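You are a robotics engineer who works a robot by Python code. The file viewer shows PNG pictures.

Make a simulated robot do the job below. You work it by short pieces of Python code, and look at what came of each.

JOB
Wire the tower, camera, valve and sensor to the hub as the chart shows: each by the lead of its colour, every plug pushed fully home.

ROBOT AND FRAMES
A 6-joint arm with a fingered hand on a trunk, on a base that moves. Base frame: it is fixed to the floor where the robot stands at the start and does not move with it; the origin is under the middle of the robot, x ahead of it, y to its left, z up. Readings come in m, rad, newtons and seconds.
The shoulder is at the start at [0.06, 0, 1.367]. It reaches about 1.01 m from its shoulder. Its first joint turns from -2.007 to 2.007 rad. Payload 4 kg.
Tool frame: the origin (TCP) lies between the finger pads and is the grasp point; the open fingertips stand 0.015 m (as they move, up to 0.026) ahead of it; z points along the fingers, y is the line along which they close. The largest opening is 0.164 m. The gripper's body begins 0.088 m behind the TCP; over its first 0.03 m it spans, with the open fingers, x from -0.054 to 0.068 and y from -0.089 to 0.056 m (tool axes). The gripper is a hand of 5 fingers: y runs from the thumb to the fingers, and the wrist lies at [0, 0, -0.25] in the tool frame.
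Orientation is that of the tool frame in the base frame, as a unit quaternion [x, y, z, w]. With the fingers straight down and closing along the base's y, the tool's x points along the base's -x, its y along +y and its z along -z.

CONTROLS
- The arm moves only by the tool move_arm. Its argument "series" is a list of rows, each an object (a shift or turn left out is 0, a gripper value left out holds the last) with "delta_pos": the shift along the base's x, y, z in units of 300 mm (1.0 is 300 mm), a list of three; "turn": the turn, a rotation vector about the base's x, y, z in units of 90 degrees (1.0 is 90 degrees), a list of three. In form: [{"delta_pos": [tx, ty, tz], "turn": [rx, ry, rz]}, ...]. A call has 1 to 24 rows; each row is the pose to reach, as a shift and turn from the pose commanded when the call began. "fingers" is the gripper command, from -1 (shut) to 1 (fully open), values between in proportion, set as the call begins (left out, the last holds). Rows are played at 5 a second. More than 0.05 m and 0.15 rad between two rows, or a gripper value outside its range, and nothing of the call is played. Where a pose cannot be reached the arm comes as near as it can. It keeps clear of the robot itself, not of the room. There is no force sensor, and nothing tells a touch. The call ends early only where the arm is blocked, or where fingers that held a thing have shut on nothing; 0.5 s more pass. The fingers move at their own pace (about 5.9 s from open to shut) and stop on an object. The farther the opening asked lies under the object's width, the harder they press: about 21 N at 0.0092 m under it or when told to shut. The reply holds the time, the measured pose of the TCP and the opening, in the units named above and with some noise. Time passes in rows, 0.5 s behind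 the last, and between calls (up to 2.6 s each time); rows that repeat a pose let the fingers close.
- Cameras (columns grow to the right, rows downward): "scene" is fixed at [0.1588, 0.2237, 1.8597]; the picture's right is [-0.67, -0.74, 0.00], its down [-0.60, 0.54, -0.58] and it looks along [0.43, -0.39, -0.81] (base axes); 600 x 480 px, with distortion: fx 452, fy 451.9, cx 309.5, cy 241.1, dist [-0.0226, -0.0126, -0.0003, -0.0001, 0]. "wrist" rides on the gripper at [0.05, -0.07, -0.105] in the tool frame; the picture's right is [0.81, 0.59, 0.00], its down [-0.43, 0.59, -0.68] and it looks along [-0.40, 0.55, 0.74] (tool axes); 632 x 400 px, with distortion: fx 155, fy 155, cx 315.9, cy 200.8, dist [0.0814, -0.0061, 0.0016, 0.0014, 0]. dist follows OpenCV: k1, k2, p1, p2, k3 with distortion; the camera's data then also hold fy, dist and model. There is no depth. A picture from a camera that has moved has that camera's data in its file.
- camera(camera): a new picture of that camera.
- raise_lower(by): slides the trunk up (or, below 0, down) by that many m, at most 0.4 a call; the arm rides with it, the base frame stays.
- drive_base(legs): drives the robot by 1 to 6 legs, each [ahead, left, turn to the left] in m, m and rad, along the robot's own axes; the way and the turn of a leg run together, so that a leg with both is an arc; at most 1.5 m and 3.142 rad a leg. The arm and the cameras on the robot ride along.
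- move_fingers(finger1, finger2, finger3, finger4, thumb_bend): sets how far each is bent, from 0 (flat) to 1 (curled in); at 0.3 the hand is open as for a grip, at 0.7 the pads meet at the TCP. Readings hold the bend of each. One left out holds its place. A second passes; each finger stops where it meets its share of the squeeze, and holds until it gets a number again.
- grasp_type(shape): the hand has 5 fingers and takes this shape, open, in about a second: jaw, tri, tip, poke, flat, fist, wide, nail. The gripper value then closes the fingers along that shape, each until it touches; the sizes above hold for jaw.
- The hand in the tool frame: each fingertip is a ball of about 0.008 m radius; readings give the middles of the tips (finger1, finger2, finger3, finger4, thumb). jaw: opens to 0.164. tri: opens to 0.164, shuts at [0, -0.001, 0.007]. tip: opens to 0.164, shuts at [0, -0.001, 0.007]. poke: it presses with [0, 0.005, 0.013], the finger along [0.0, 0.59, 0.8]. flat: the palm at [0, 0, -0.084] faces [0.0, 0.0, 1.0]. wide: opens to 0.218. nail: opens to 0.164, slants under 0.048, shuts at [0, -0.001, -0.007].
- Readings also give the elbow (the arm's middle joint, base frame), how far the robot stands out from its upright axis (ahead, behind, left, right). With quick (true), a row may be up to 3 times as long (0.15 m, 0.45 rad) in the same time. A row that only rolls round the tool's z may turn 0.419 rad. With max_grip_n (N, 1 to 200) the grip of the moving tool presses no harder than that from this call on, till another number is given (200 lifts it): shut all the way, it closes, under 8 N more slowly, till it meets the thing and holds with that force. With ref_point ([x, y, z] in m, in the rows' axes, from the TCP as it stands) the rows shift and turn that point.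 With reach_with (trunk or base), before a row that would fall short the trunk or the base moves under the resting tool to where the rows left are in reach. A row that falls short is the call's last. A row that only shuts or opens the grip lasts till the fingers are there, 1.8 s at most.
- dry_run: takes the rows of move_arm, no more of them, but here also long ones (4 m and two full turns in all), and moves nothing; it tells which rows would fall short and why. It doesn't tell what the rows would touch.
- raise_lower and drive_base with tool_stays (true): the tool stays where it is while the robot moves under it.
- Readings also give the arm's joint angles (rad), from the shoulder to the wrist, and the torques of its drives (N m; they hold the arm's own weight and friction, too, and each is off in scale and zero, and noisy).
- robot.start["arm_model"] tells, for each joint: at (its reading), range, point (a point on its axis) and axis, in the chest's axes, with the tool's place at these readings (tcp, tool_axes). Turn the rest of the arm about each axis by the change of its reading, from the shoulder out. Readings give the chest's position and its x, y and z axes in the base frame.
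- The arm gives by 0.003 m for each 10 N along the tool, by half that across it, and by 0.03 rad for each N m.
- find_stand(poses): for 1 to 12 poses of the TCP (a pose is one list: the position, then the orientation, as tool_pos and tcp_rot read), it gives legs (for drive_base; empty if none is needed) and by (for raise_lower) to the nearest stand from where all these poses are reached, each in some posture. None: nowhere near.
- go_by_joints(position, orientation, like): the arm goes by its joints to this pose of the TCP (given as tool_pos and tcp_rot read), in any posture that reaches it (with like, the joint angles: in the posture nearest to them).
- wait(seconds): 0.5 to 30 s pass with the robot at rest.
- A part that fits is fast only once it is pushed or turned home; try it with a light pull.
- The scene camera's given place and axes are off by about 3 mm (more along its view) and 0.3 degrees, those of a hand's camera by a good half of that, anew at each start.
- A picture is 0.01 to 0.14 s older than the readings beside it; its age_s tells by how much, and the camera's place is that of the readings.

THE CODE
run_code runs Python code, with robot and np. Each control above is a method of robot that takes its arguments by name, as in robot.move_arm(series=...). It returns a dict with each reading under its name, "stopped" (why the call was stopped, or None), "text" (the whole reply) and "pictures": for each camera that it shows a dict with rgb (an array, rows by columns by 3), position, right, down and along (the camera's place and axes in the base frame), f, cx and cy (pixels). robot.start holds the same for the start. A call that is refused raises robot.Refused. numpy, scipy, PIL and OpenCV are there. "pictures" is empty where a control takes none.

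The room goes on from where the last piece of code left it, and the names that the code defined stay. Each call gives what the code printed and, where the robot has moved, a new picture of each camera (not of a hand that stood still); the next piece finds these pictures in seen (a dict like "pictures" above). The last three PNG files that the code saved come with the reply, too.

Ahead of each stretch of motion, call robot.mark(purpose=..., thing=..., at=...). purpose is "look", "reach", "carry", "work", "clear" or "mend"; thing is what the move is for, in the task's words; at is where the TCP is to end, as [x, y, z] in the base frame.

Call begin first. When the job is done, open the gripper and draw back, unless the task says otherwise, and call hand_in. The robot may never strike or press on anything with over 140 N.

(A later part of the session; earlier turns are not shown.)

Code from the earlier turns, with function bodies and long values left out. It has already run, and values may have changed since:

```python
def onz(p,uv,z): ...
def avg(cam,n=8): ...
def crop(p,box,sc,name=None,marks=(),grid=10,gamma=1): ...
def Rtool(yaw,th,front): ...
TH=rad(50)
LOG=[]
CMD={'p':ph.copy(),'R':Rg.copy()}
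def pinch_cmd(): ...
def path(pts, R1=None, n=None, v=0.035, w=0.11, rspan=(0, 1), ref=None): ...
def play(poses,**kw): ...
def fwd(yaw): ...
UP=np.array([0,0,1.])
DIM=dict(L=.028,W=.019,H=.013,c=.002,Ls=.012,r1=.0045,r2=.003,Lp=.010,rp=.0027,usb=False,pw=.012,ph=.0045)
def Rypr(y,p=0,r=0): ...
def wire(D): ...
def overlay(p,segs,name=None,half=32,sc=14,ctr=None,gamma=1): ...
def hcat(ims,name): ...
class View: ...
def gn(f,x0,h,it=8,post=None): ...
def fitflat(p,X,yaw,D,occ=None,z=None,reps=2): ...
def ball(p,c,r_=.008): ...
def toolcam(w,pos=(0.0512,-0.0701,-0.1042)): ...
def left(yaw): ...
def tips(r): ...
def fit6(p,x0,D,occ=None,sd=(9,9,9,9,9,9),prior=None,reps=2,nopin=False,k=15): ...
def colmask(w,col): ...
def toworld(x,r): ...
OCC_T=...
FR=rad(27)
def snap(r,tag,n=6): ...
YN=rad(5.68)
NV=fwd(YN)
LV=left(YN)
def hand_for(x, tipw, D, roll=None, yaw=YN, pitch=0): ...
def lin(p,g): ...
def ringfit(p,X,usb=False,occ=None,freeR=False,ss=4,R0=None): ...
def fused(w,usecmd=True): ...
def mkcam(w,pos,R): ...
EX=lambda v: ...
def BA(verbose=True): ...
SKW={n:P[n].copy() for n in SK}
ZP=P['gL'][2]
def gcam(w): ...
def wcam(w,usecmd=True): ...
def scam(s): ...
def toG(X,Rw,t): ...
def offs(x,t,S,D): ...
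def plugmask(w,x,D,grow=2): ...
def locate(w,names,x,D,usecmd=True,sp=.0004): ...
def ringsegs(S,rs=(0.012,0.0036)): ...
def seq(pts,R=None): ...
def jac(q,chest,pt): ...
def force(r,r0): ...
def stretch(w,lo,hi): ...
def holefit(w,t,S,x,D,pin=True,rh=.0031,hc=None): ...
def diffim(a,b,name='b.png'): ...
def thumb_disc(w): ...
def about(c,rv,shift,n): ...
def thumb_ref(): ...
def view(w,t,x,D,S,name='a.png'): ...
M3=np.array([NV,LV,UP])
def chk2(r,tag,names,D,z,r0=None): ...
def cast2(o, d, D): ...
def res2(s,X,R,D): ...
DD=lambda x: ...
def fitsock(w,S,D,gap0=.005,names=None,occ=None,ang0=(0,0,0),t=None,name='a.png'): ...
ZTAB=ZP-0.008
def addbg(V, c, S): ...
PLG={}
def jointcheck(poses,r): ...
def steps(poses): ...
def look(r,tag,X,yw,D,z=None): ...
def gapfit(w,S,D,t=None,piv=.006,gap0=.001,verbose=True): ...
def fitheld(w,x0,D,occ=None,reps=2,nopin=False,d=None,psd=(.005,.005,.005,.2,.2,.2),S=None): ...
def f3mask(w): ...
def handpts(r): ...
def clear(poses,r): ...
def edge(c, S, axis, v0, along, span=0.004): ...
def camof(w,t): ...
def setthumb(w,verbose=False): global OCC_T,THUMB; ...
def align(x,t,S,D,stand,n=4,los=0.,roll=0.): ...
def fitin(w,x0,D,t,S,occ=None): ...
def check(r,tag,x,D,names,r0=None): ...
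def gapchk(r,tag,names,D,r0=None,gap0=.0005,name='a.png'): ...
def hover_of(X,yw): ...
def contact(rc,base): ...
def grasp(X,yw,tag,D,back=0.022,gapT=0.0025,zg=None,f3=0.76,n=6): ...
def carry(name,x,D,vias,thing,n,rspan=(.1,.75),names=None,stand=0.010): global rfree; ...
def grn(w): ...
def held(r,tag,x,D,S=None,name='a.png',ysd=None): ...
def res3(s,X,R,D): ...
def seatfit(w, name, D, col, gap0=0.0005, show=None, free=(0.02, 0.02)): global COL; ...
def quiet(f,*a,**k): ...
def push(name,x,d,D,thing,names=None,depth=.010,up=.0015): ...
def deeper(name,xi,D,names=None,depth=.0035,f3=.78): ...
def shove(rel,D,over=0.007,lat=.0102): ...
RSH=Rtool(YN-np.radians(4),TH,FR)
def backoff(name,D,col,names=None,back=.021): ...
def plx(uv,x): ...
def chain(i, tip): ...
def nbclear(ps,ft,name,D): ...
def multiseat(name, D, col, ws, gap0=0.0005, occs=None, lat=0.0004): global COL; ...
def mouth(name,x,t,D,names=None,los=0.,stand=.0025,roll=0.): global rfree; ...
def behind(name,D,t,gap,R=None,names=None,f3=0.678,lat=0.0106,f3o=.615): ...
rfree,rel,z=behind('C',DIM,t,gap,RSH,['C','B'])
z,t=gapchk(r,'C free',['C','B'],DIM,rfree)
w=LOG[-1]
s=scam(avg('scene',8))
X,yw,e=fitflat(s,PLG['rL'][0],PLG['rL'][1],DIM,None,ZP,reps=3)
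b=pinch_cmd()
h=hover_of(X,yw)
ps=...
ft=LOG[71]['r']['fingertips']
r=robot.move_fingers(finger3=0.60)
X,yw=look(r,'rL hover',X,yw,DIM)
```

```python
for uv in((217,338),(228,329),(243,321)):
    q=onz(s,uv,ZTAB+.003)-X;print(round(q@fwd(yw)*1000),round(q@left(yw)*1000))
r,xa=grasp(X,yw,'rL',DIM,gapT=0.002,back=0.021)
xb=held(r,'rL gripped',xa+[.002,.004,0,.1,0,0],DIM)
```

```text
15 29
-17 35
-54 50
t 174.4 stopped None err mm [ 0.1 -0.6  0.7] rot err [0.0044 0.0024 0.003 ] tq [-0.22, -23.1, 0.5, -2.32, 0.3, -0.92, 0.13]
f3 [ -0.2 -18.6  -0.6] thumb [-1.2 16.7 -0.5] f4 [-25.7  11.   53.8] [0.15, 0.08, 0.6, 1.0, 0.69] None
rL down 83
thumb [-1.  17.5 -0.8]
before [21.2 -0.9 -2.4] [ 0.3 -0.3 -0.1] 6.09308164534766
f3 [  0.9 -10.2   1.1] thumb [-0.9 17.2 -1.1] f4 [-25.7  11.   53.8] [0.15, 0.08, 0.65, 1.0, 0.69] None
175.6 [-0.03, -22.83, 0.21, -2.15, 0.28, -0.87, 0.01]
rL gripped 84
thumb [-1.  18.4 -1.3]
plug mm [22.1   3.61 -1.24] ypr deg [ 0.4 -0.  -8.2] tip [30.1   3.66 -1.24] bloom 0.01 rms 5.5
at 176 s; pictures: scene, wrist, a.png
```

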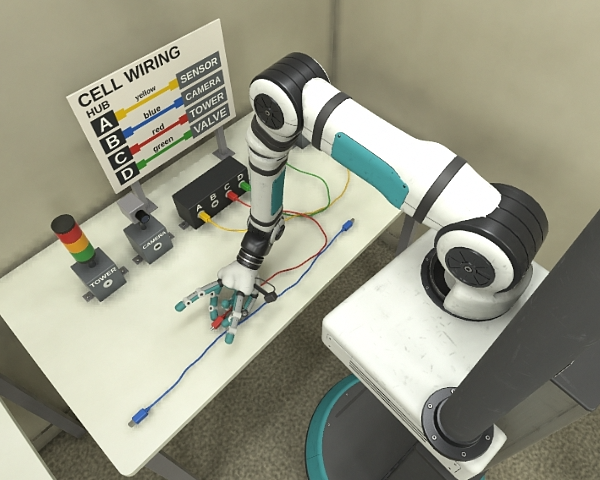

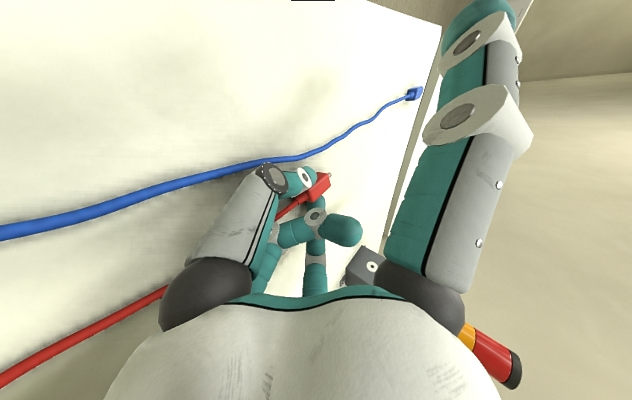

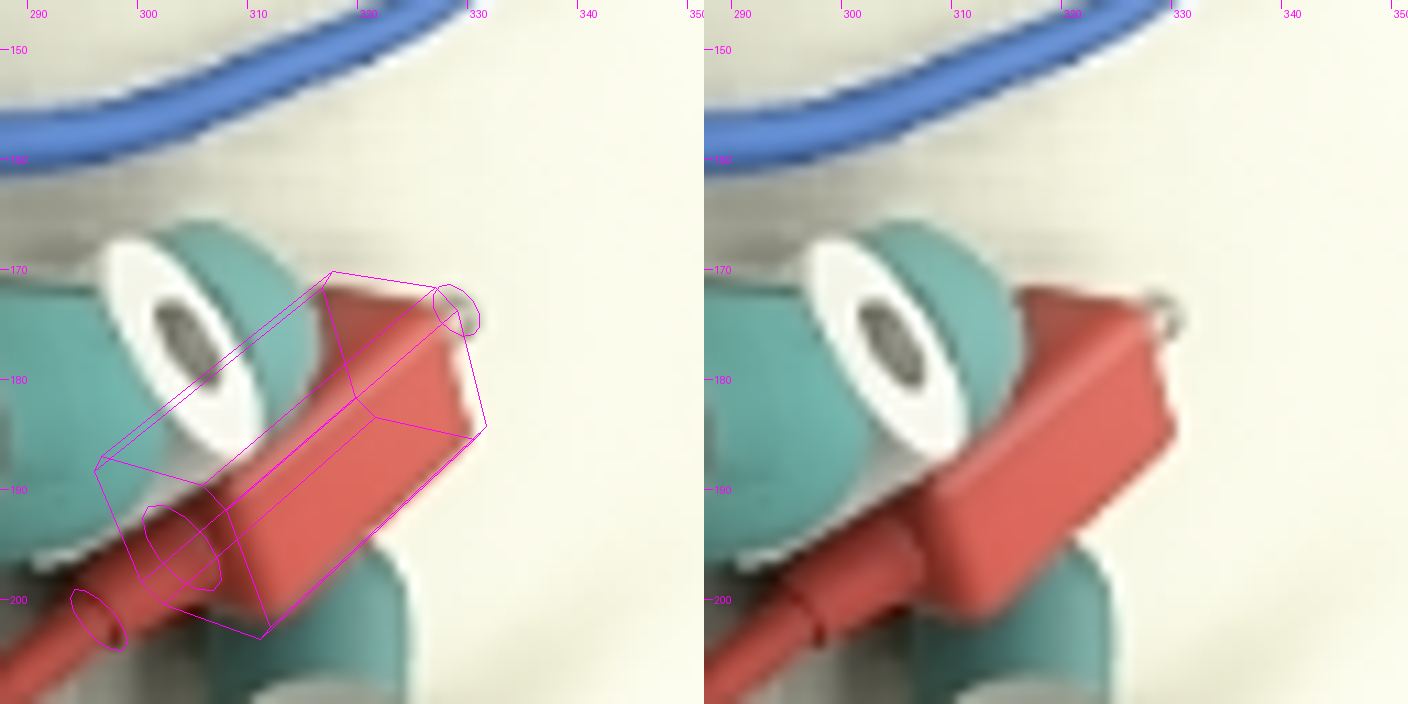

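```python
b=pinch_cmd();xb2=xb.copy();xb2[5]=np.radians(-3);xb2[3]=np.radians(3.5);xb2[1]=.0047
r,xe,t=carry('tower',xb2,DIM,[b+[0.004,0.002,0.035],np.array([0.74,0.14,0.935])],'red plug to the tower',20,rspan=(.05,.8))
w=LOG[-1];S=SKW['tower']
for ysd in(.003,.2):
    x=fitheld(w,xe,DIM,nopin=False,S=S,reps=3,psd=(.005,.005,.005,ysd,.2,.2));offs(x,t,S,DIM)
    if ysd<.1: x1=x
view(LOG[-1],t,x,DIM,S)
```

```text
20 rows; max step 0.022 0.1456754002635035
q min [-0.82  1.07  1.35 -1.75 -0.89  0.59  0.  ] max [-0.16  1.32  2.05  1.13 -0.57  1.28  0.  ] step [0.08 0.05 0.12 0.26 0.05 0.14 0.  ]
clearance [(('f2d', 'lamp'), 8), (('f3', 'tower'), 10), (('th', 'tower'), 10), (('f2p', 'lamp'), 19)]
clearance [(('f2d', 'lamp'), 18), (('f2', 'lamp'), 20), (('f3', 'tower'), 32), (('th', 'tower'), 32)]
t 180.1 stopped None err mm [-1.   0.2  0.1] rot err [-0.0017 -0.0039  0.0025] tq [-0.67, -27.93, 0.05, -6.63, -0.19, -0.92, 0.1]
f3 [  1.6 -11.3   0.9] thumb [-1.4 17.3 -0.4] f4 [-25.7  11.   53.8] [0.15, 0.08, 0.64, 1.0, 0.68] None
tower pre 85
thumb [-1.2 17.5 -0.6]
plug mm [22.31  4.09 -0.49] ypr deg [ 3.5  0.5 -2. ] tip [30.3   4.58 -0.42] bloom 0.04 rms 4.7
locate [-0.46 -0.41 -0.25 -0.03  0.13 -0.16] [-0.3  0.4] [np.float64(6.5)]
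tip-socket mm (in,left,up) [-11.14  -0.77   0.54] ypr [0.2 0.7 0.9]
bottom (-42.81, 48.2) R 0.012126261533575263
plug mm [22.37  4.12 -0.49] ypr deg [ 3.6  0.5 -2.1] tip [30.35  4.62 -0.43] bloom 0.03 rms 4.7
tip-socket mm (in,left,up) [-11.09  -0.74   0.54] ypr [0.3 0.7 0.8]
plug mm [22.25  4.31 -0.46] ypr deg [ 4.1  0.7 -2.3] tip [30.23  4.89 -0.37] bloom 0.08 rms 4.7
tip-socket mm (in,left,up) [-11.2   -0.46   0.61] ypr [0.8 0.9 0.5]
at 180 s; pictures: scene, wrist, a.png
```

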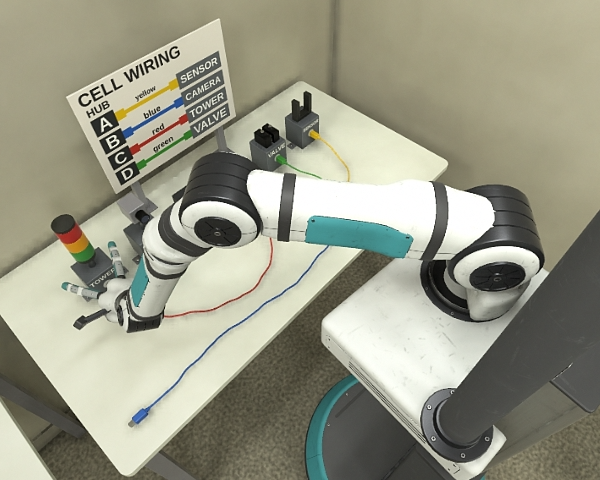

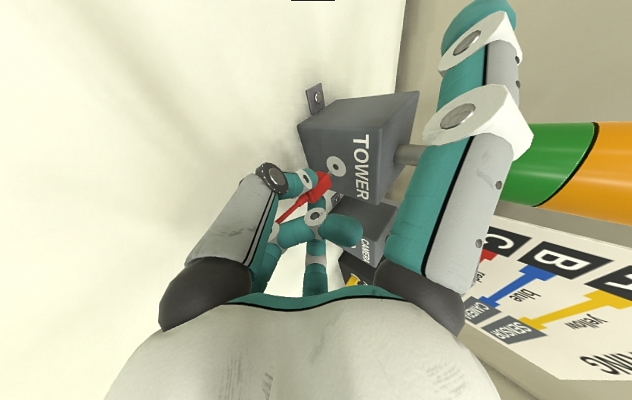

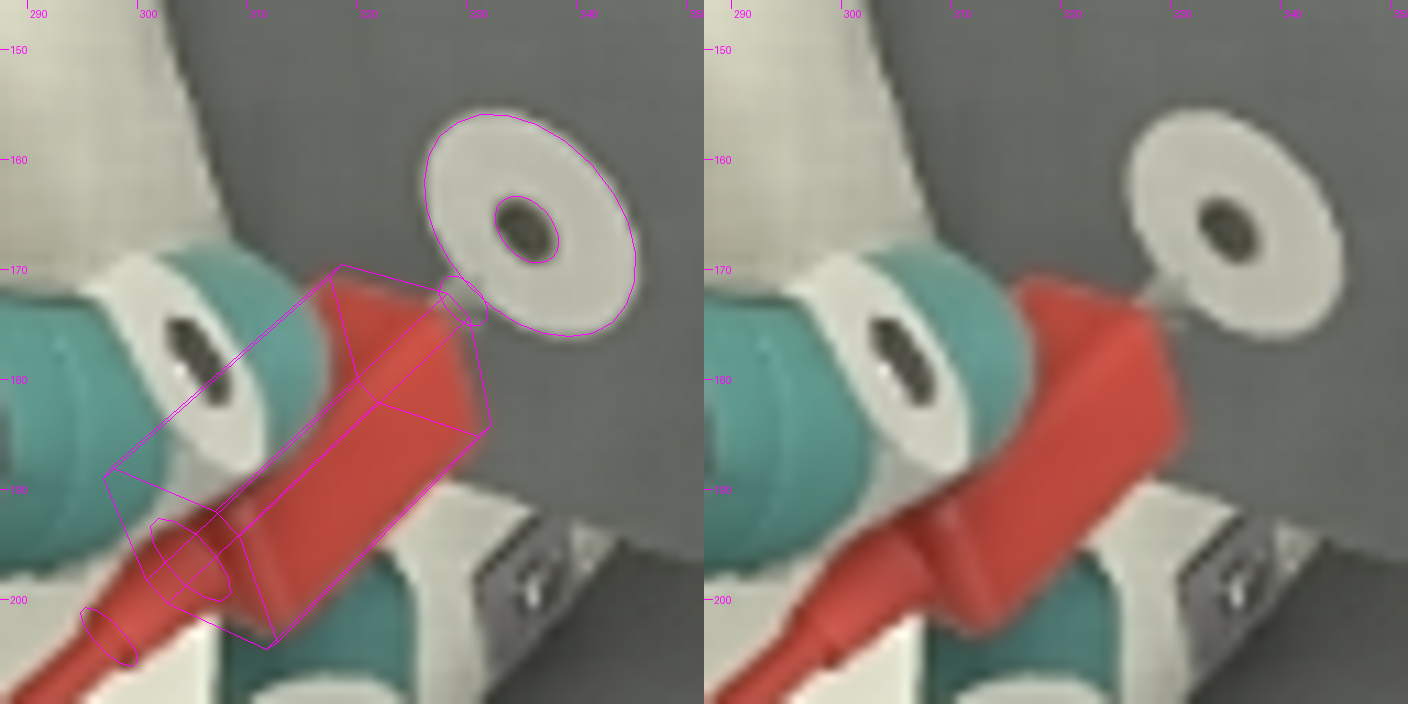

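```python
xe=.4*x1+.6*x
r,xf,t,d=mouth('tower',xe,t,DIM);d=(d+offs(xe,t,S,DIM))/2
if abs(d@LV)<.0015 and abs(d[2])<.0015:
    r,xi,t,gap=push('tower',xf,d,DIM,'red plug into the tower')
```

```text
t 181.1 stopped None err mm [-1.7  0.6 -0.4] rot err [ 0.0027 -0.0001 -0.0035] tq [-0.25, -27.77, 0.25, -7.45, -0.13, -0.8, 0.04]
f3 [  1.6 -11.3   0.9] thumb [-1.4 17.3 -0.4] f4 [-25.7  11.   53.8] [0.15, 0.08, 0.64, 1.0, 0.68] None
tower mouth 86
thumb [-1.2 17.5 -0.6]
plug mm [22.28  4.24 -0.49] ypr deg [ 3.9  0.7 -1.9] tip [30.26  4.79 -0.4 ] bloom 0.12 rms 4.4
locate [-0.25 -0.53  0.17 -0.04 -0.04 -0.18] [0.  0.5] [np.float64(7.6)]
tip-socket mm (in,left,up) [-2.74  0.08  0.42] ypr [-0.4 -0.2  0.6]
tip-socket mm (in,left,up) [-2.72  0.07  0.43] ypr [-0.4 -0.2  0.3]
clearance [(('f2d', 'lamp'), 6), (('f3', 'tower'), 10), (('th', 'tower'), 11), (('f2p', 'lamp'), 18)]
t 182.5 stopped None err mm [-2.9 -0.5 -1.1] rot err [-0.0006  0.004  -0.0032] tq [3.0, -30.26, -0.01, -11.01, -0.58, -1.45, 0.0]
f3 [  0.2 -11.1  -0.9] thumb [-1.4 17.3 -0.4] f4 [-25.7  11.   53.8] [0.15, 0.08, 0.64, 1.0, 0.68] None
force by hand N (in,left,up) [ 9.9  0.6 -2.8] res [-0.6  1.3  1.4 -1.6 -0.6  0.1]
tower in 87
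thumb [-1.2 17.5 -0.6]
locate [ 0.02 -0.21  0.21 -0.01 -0.02 -0.02] [0.1 0.1] [np.float64(7.7)]
plug mm [17.93  3.11 -2.32] ypr deg [ 1.2 -0.6  1.2] tip [25.93  3.28 -2.4 ] bloom 0.27 rms 4.6
tip-socket mm (in,left,up) [ 3.3  -1.78 -0.83] ypr [-3.  -1.7  3.5]
IN: plug mm [17.82  4.15 -1.75] [ 4.6  1.9 -0.4] gap,left,up [ 4.71 -0.33  0.1 ] ypr to socket [0.2 0.9 1.9] rms 4.8
tower in GAP 5.12 yaw,roll [-0.3  2.7] bloom 0.18 rms 4.7
pinch rel [-22.8  -3.2   2. ]
at 182 s; pictures: scene, wrist, b.png, a.png
```

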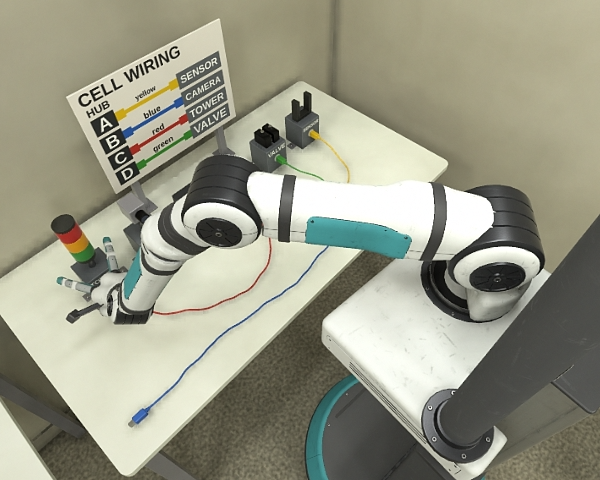

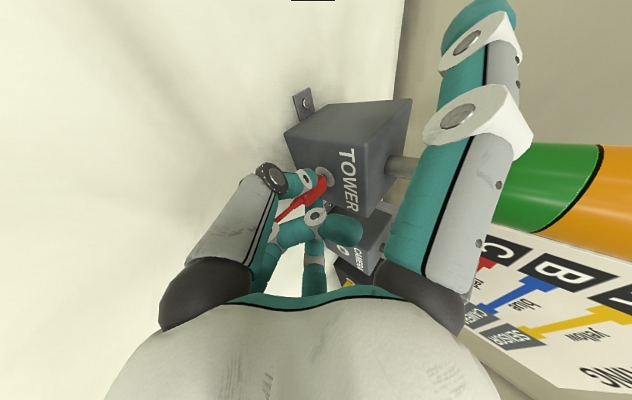

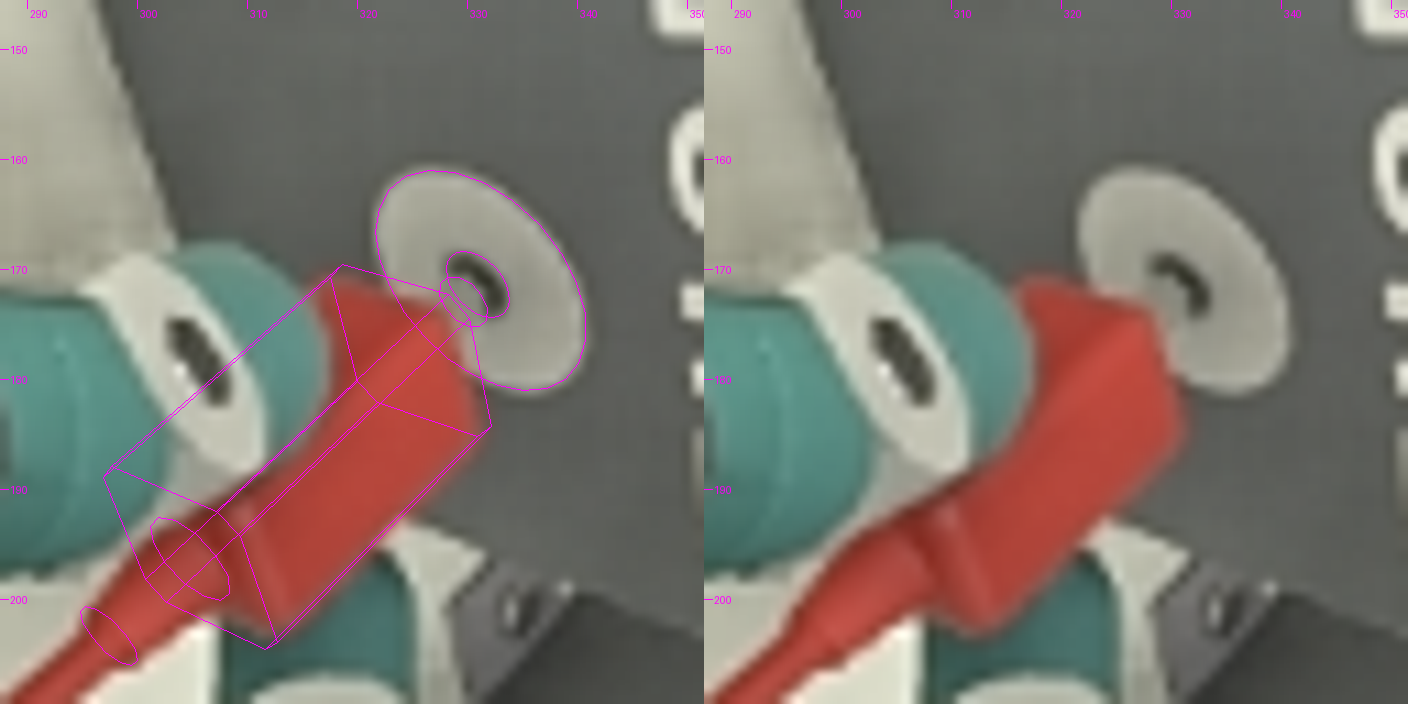

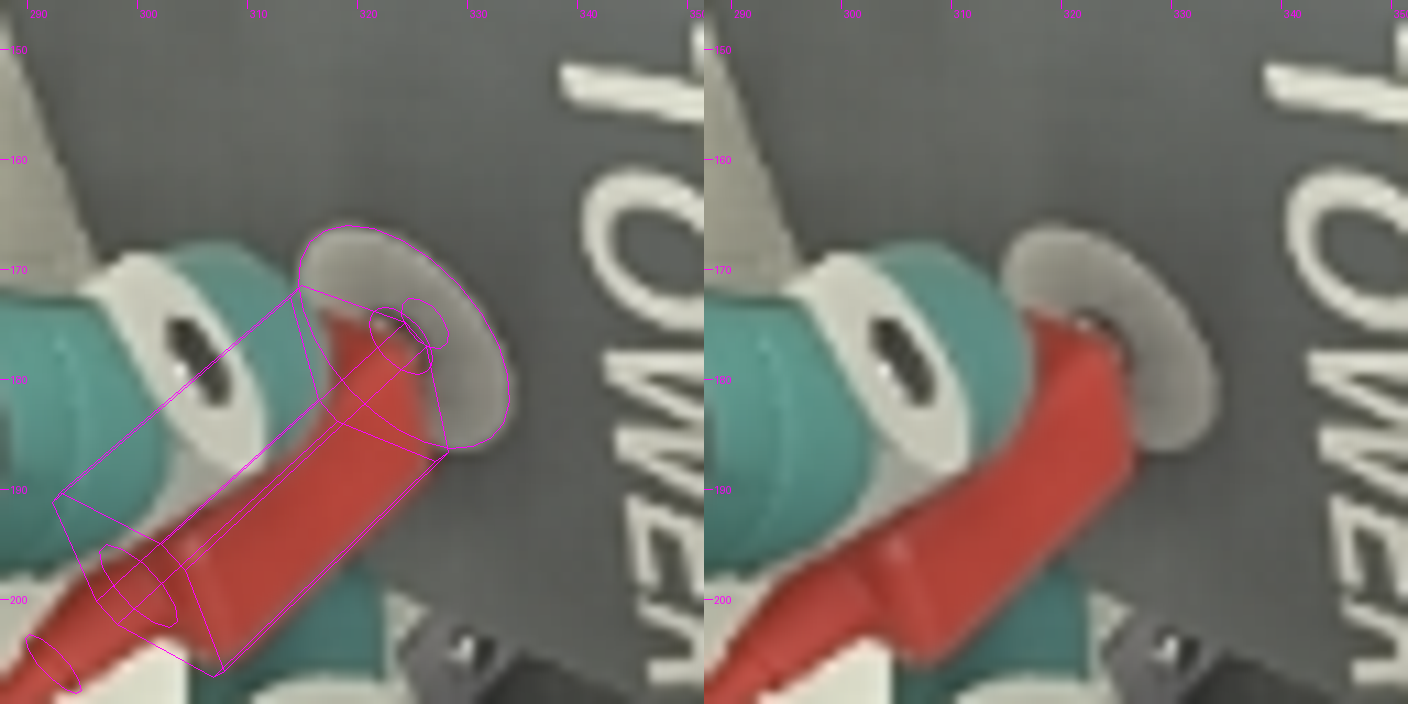

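```python
b=pinch_cmd();r=play(seq([b+.0008*NV+.0012*UP-.0006*LV,b+.0016*NV+.0008*LV+.001*UP,b+.002*NV+.0008*LV+.0002*UP]))
xi,t,gap=check(r,'tower in2',xi-[.001,0,0,0,0,0],DIM,['tower'],rfree);gapfit(LOG[-1],S,DIM,gap0=gap,piv=.002)
if gap<.005:
    robot.mark(purpose='work',thing='press the red plug home in the tower',at=(CMD['p']-0.012*NV).tolist())
    rfree,rel,z=behind('tower',DIM,t,gap,RSH,f3=0.68,lat=.0106,f3o=.62)
```

```text
t 183.4 stopped None err mm [-0.5 -0.5 -0.4] rot err [-0.0002  0.0022 -0.0031] tq [2.21, -29.16, 0.37, -9.53, -0.42, -1.09, 0.01]
f3 [  0.9 -10.5   0.2] thumb [-1.4 17.3 -0.4] f4 [-25.7  11.   53.8] [0.15, 0.08, 0.64, 1.0, 0.68] None
force by hand N (in,left,up) [ 7.3  0.5 -3.1] res [-0.8  1.4  0.6 -1.  -0.5  0.2]
tower in2 88
thumb [-1.2 17.3 -0.5]
locate [-0.52 -0.6   0.02 -0.02  0.02 -0.06] [-0.1  0.2] [np.float64(5.7)]
plug mm [14.49  2.91 -2.75] ypr deg [ 1.3 -0.4  0.2] tip [22.49  3.09 -2.81] bloom 0.42 rms 3.8
tip-socket mm (in,left,up) [ 3.53 -1.49 -1.27] ypr [-3.  -1.4  2.5]
IN: plug mm [14.63  3.96 -2.04] [ 5.4  3.1 -0.6] gap,left,up [ 4.23  0.01 -0.16] ypr to socket [1.  2.3 1.8] rms 3.9
tower in2 GAP 4.77 yaw,roll [-1.1  0.7] bloom 0.38 rms 3.9
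f3 [  0.6 -15.2  -1.2] thumb [-2.8 17.1  1.3] f4 [-25.7  11.   53.8] [0.15, 0.08, 0.62, 1.0, 0.67] None
from [-16.96    15.6034   2.4867]
t 186.2 stopped None err mm [ 0.1 -1.5 -0.7] rot err [-0.0018 -0.0019  0.003 ] tq [0.34, -27.7, 0.48, -6.53, -0.25, -0.85, 0.11]
f3 [ 1.2 -4.7  2. ] thumb [-0.3 16.1 -0.5] f4 [-25.7  11.   53.8] [0.15, 0.08, 0.68, 1.0, 0.69] None
187.0
tower behind 89
thumb [-0.9 17.5 -0.9]
locate [ 0.1  -0.15  0.27 -0.   -0.12 -0.07] [0.2 0.1] [np.float64(6.9)]
tower behind GAP 6.06 yaw,roll [-3.4  3.3] bloom -0.03 rms 4.2
thumb rel [-43.9  10.3  -0.4] f3 rel [-43.4 -11.9   2.6]
at 187 s; pictures: scene, wrist, a.png
```

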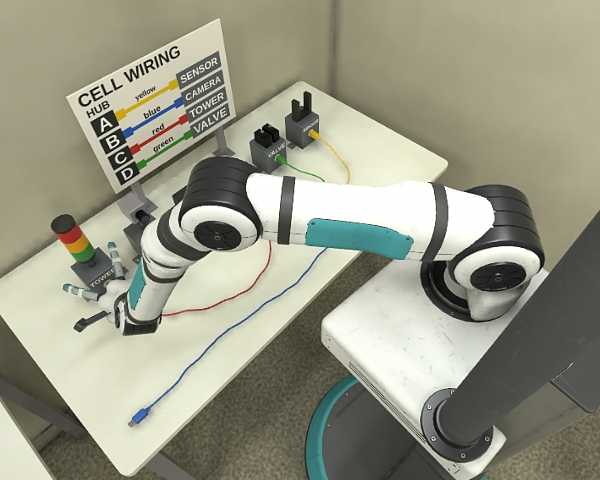

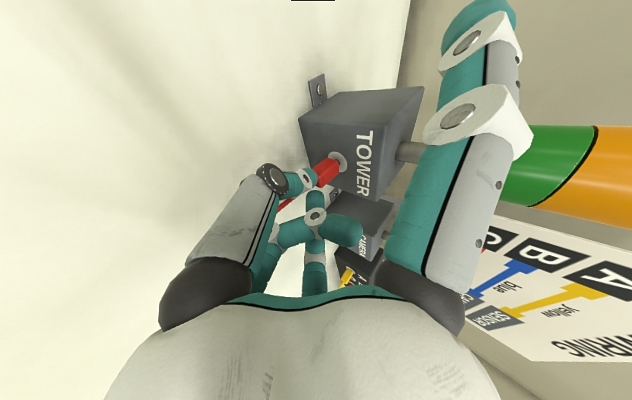

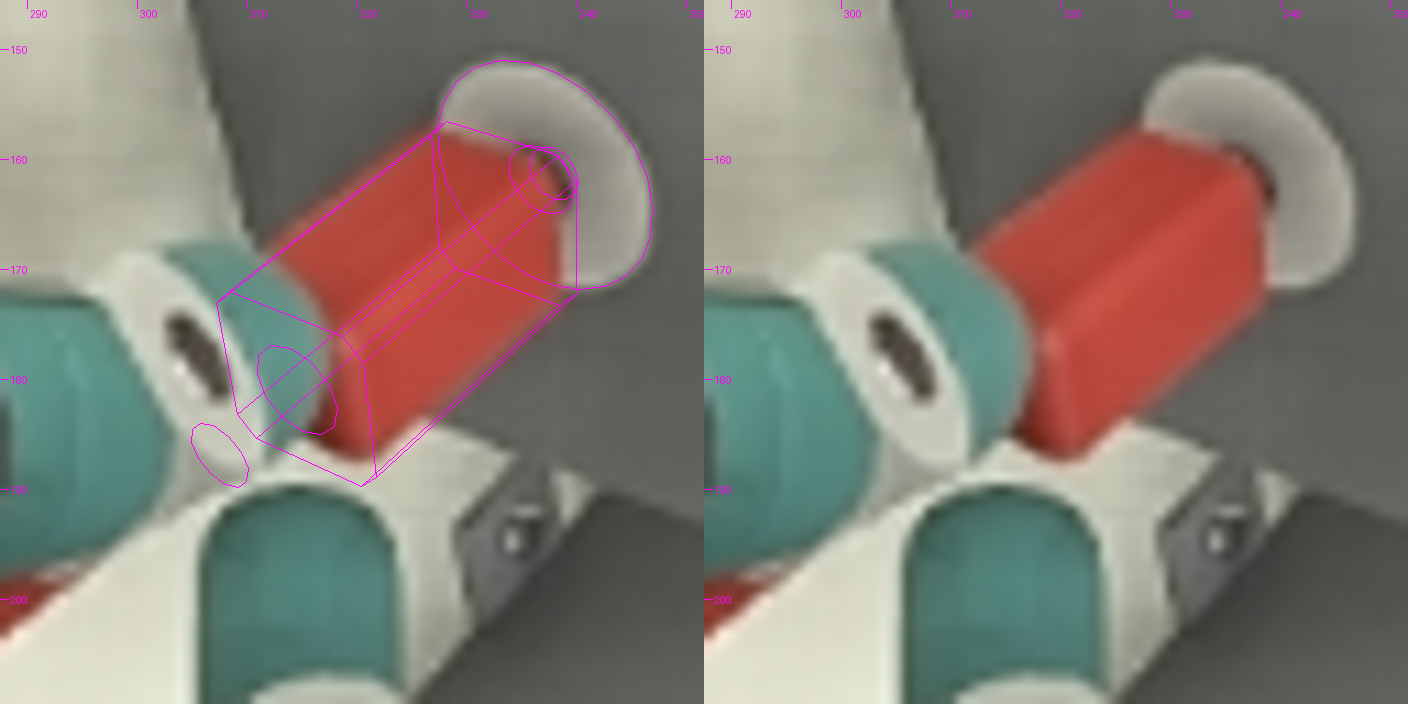

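```python
w=snap(rfree,'tower behind2',10);w['t']=t;setthumb(w)
def tiltfit(w,name,D,z0,psd=(.2,.2),nopin=True):
    S=SKW[name];c=camof(w,w['t'])
    def world(z): Rw=Rypr(YN+z[1],z[4],z[2]);return S+.001*NV-Rw[:,0]*(z[0]+.001),Rw
    z=np.array(z0,float);Dz=lambda z:{**D,'W':D['W']+2*z[3],'H':D['H']+2*z[3]}
    for rep in range(3):
        V=View(c,*world(z),D,OCC_T,nopin=nopin,ss=4,grow=2);addbg(V,c,S)
        z,e,sd=gn(lambda z:np.r_[V.res(*world(z),Dz(z)),z[2]*100,(z[1]-z0[1])*15/psd[0],(z[4]-z0[4])*15/psd[1]],z,[2.5e-4,.01,.02,2e-4,.01],it=12,post=V.reweight)
    Xw,Rw=world(z);print('gap',round(z[0]*1000,2),'yaw,roll,pitch',np.degrees(z[[1,2,4]]).round(1),'bloom',round(z[3]*1000,2),'rms',round(e,2),'rear',(M3@(Xw-Rw[:,0]*D['L']-S)*1000).round(1));return z,Xw,Rw
for y0,p0,sd_ in((-4,2,.002),(0,7,.002),(4,12,.002),(0,7,.2)):
    z,Xw,Rw=tiltfit(w,'tower',DIM,[.0045,np.radians(y0),0,0,np.radians(p0)],(sd_,.3))
view(w,t,toG(Xw,Rw,t),DIM,S);crop(w,(250,140,370,250),8,'b.png',gamma=.8)
```

```text
tower behind2 90
thumb [-0.9 17.5 -0.9]
gap -5.81 yaw,roll,pitch [-4.  -6.3 37.9] bloom -2.14 rms 8.86 rear [-18.8   1.4 -15.5]
gap -6.7 yaw,roll,pitch [-0.   1.6 38.4] bloom -2.27 rms 8.88 rear [-18.    0.  -15.1]
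gap 0.51 yaw,roll,pitch [ 4.   0.3 24.2] bloom -3.63 rms 9.18 rear [-27.7  -2.  -12.9]
gap -1.0 yaw,roll,pitch [-29.  -10.5  16.9] bloom -0.75 rms 8.6 rear [-24.1  13.9  -8.7]
at 187 s; pictures: a.png, b.png
```

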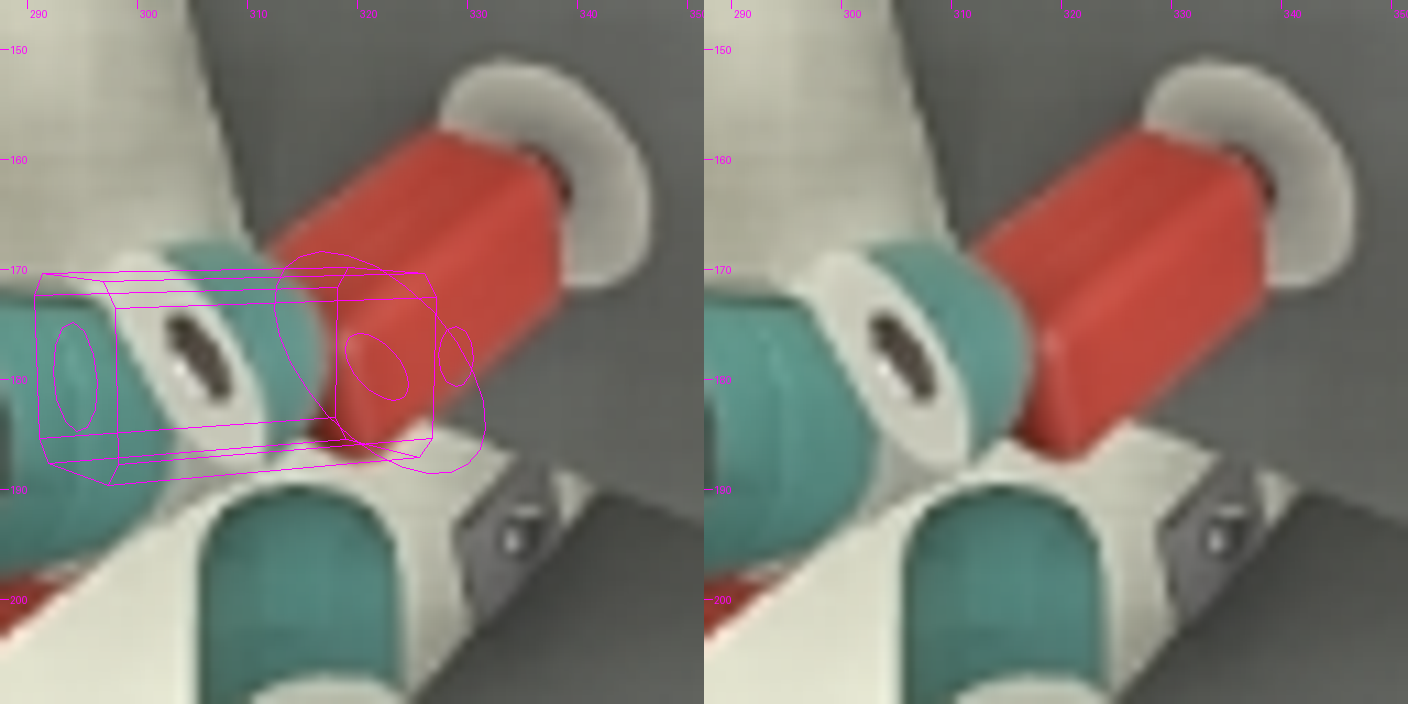

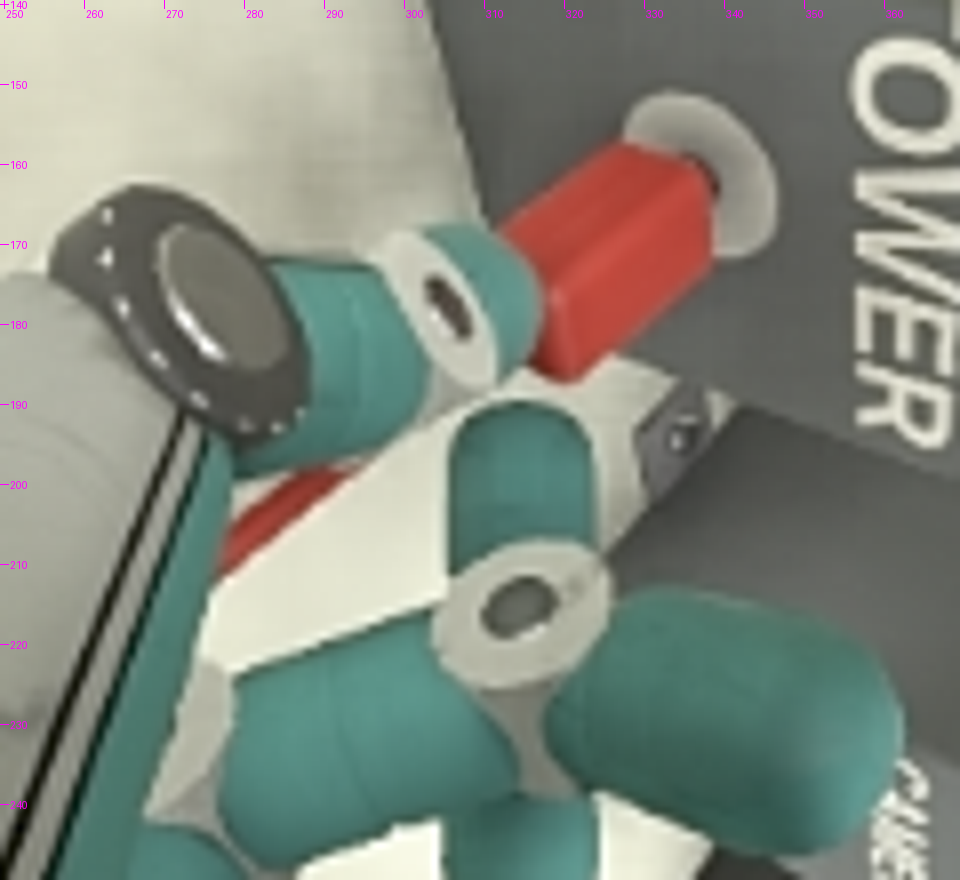

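```python
t=LOG[89]['t'];w['t']=t
for y0,p0,sd_ in((-4,2,.002),(0,7,.002),(4,12,.002),(0,7,.2)):
    z,Xw,Rw=tiltfit(w,'tower',DIM,[.0045,np.radians(y0),0,0,np.radians(p0)],(sd_,.3))
view(w,t,toG(Xw,Rw,t),DIM,S)
s=scam(avg('scene',8));crop(s,(60,250,200,350),8,'b.png')
```

```text
gap 6.06 yaw,roll,pitch [-4.   1.8  1.6] bloom 0.06 rms 4.07 rear [-36.    2.6  -1. ]
gap 4.71 yaw,roll,pitch [-0.  -0.3  5.5] bloom 0.02 rms 4.07 rear [-34.6   0.   -3.4]
gap 3.62 yaw,roll,pitch [ 3.9 -0.9  8.8] bloom -0.08 rms 4.47 rear [-33.1  -2.3  -5.3]
gap 5.46 yaw,roll,pitch [-2.6  1.8  2.9] bloom 0.02 rms 3.96 rear [-35.4   1.6  -1.9]
at 187 s; pictures: a.png, b.png
```

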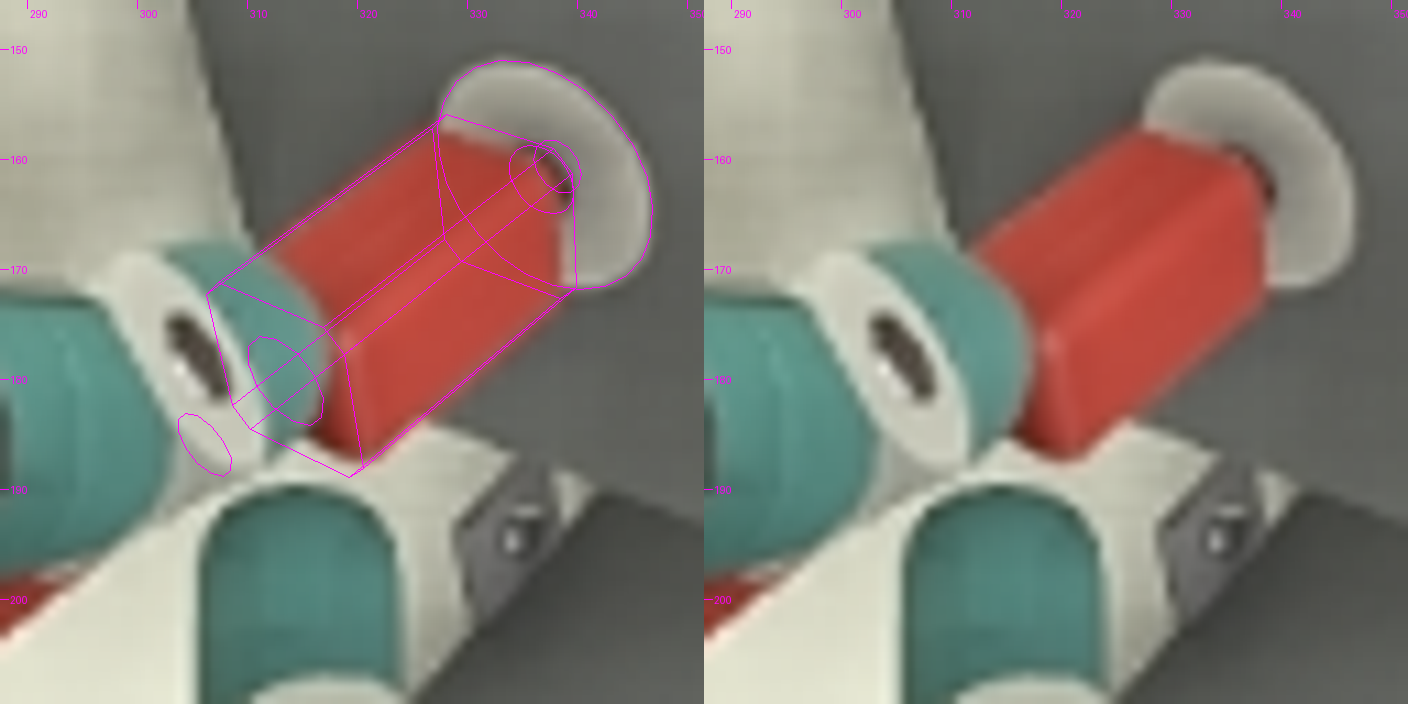

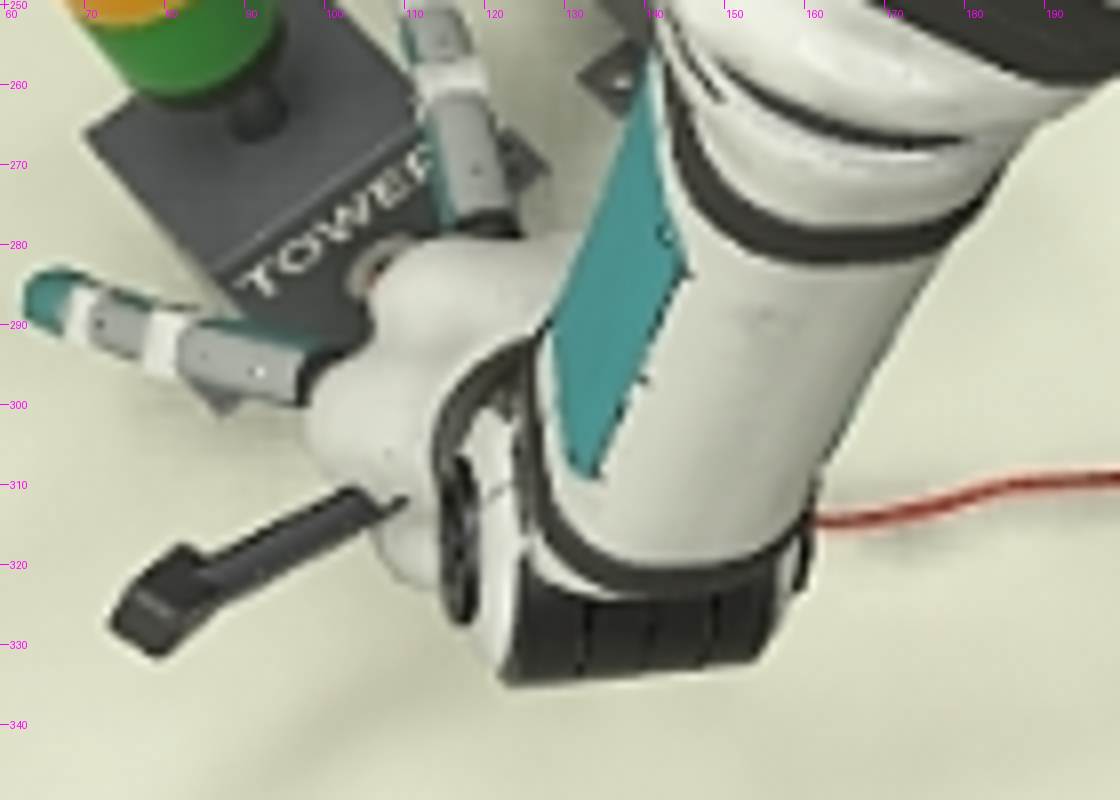

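```python
b=pinch_cmd()
r=play(seq([b+a*NV+u*UP+l*LV for a,u,l in((.002,-.0042,-.0003),(.0065,-.0044,-.0003),(.0082,-.002,0),(.010,.0002,.0003),(.0135,.0008,.0003))]))
z,t=gapchk(r,'tower level',['tower'],DIM,rfree,gap0=.003);z,Xw,Rw=tiltfit(LOG[-1],'tower',DIM,[z[0],0,0,0,0],(.03,.1))
```

```text
t 188.5 stopped None err mm [-5.   0.4 -0.9] rot err [-0.0028  0.005   0.0015] tq [2.98, -30.81, 0.09, -10.86, -0.74, -1.97, 0.06]
f3 [ 0.6 -6.4  1.4] thumb [-0.1 15.9 -0.4] f4 [-25.7  11.   53.8] [0.15, 0.08, 0.67, 1.0, 0.69] None
force by hand N (in,left,up) [ 8.7 -0.   0.6] res [ 0.2 -0.   1.6 -1.1 -0.1 -1.5]
tower level 91
thumb [-0.6 16.2 -0.3]
locate [-0.17 -0.87  0.58 -0.02 -0.08 -0.13] [0.1 0.3] [np.float64(7.9)]
tower level GAP 0.55 yaw,roll [2.7 2.6] bloom 0.08 rms 3.8
thumb rel [-36.    9.8   0.8] f3 rel [-36.3 -12.8   2.6]
gap 1.01 yaw,roll,pitch [ 1.5  4.5 -2.2] bloom 0.09 rms 3.83 rear [-31.   -0.9   1.2]
at 188 s; pictures: scene, wrist, a.png
```

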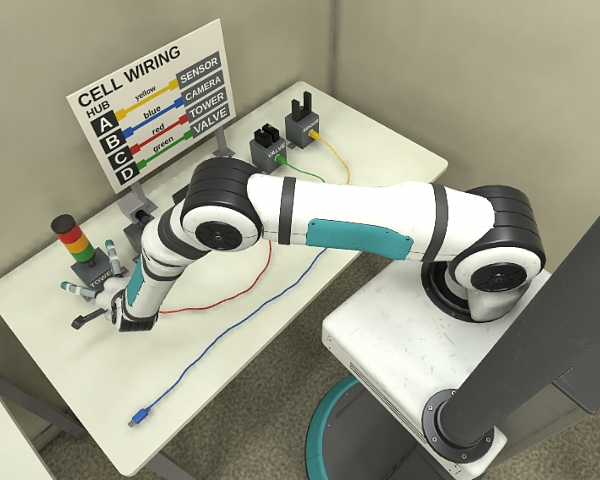

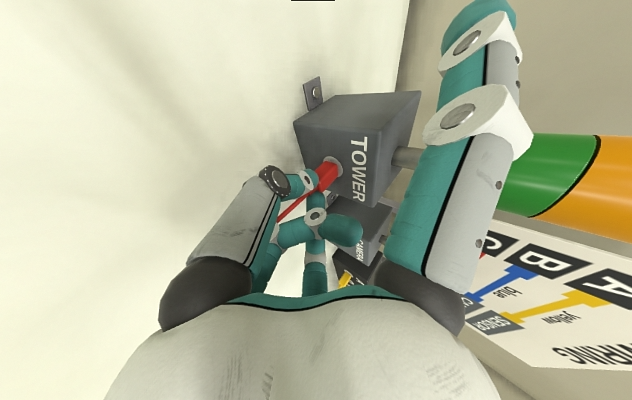

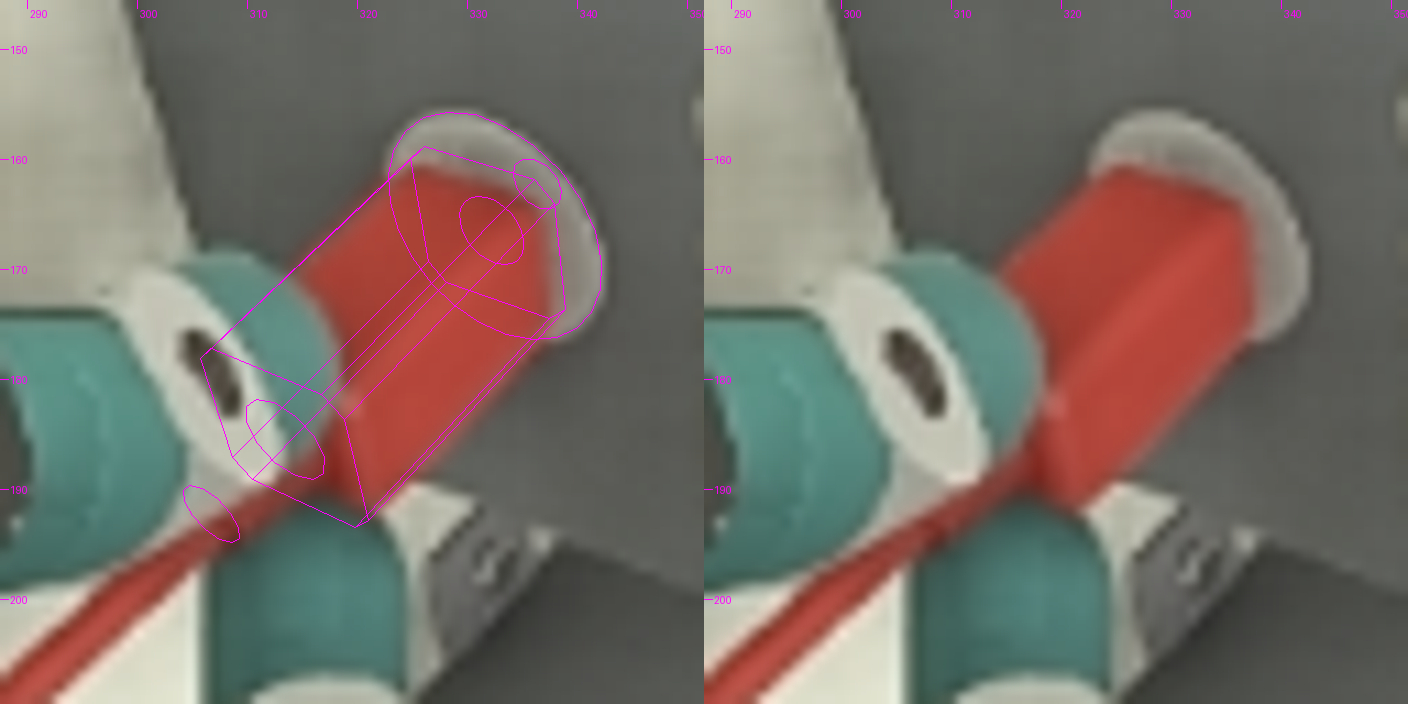

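```python
b=pinch_cmd();r=play(seq([b+.003*NV+.0006*LV-.0004*UP,b+.0055*NV+.0006*LV-.0003*UP,b+.0075*NV+.0006*LV-.0002*UP]))
z,t=gapchk(r,'tower home',['tower'],DIM,rfree,name='b.png');z=quiet(seatfit,LOG[-1],'tower',DIM,'r')
if z[0]<.0005:
    b=pinch_cmd();robot.mark(purpose='clear',thing='red plug in the tower',at=(CMD['p']-.021*NV).tolist())
    r=play(seq([b+k*(-.021*NV-0.001*UP-.0003*LV) for k in(.3,.65,1)]))
    z,t=gapchk(r,'tower free',['tower'],DIM,rfree);multiseat('tower',DIM,'r',[LOG[-1]])
```

```text
t 189.5 stopped None err mm [-10.7  -1.1  -0.4] rot err [-0.0076  0.006   0.0014] tq [6.04, -33.55, 0.12, -16.08, -1.46, -2.26, 0.06]
f3 [-1.2 -4.3  0.4] thumb [-1.3 18.6 -1. ] f4 [-25.7  11.   53.8] [0.15, 0.08, 0.68, 1.0, 0.68] None
force by hand N (in,left,up) [21.8  2.4 -4.3] res [-0.3  1.4  4.8 -3.9 -0.7 -2.2]
tower home 92
thumb [-1.4 18.9 -1.3]
locate [ 0.61  0.03  0.74  0.01 -0.13 -0.  ] [ 0.3 -0. ] [np.float64(3.7)]
tower home GAP -0.28 yaw,roll [0.1 1.8] bloom 0.0 rms 4.4
thumb rel [-34.2  12.6   0. ] f3 rel [-35.6 -10.5   1.9]
tower home tower SEAT gap -0.22 yaw,roll,pitch [0.1 2.1 0.1] bloom 0.05 rms 4.3
t 190.5 stopped None err mm [ 0.5 -0.4 -1.4] rot err [-0.001  -0.0021  0.0012] tq [0.74, -26.75, 0.2, -6.72, -0.12, -0.98, 0.06]
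f3 [ 0.4 -6.7  1. ] thumb [-1.2 15.4  0.1] f4 [-25.7  11.   53.8] [0.15, 0.08, 0.66, 1.0, 0.69] None
force by hand N (in,left,up) [ 1.1 -0.7 -0.6] res [ 0.3 -0.6  0.1  0.1  0.2 -0.8]
tower free 93
thumb [-1.  17.1 -0.5]
locate [ 0.07 -0.89  0.9  -0.01 -0.17 -0.16] [0.3 0.3] [np.float64(6.6)]
tower free GAP -0.36 yaw,roll [0.6 2.4] bloom 0.05 rms 4.0
thumb rel [-43.5   9.2  -0.4] f3 rel [-43.7 -14.6   1.1]
tower ['tower free'] gap -0.02 yaw,roll,pitch [-0.7  3.1 -1.3] left,up [-0.16  0.13] bloom 0.04 rms 4.0
at 190 s; pictures: scene, wrist, b.png, a.png
```

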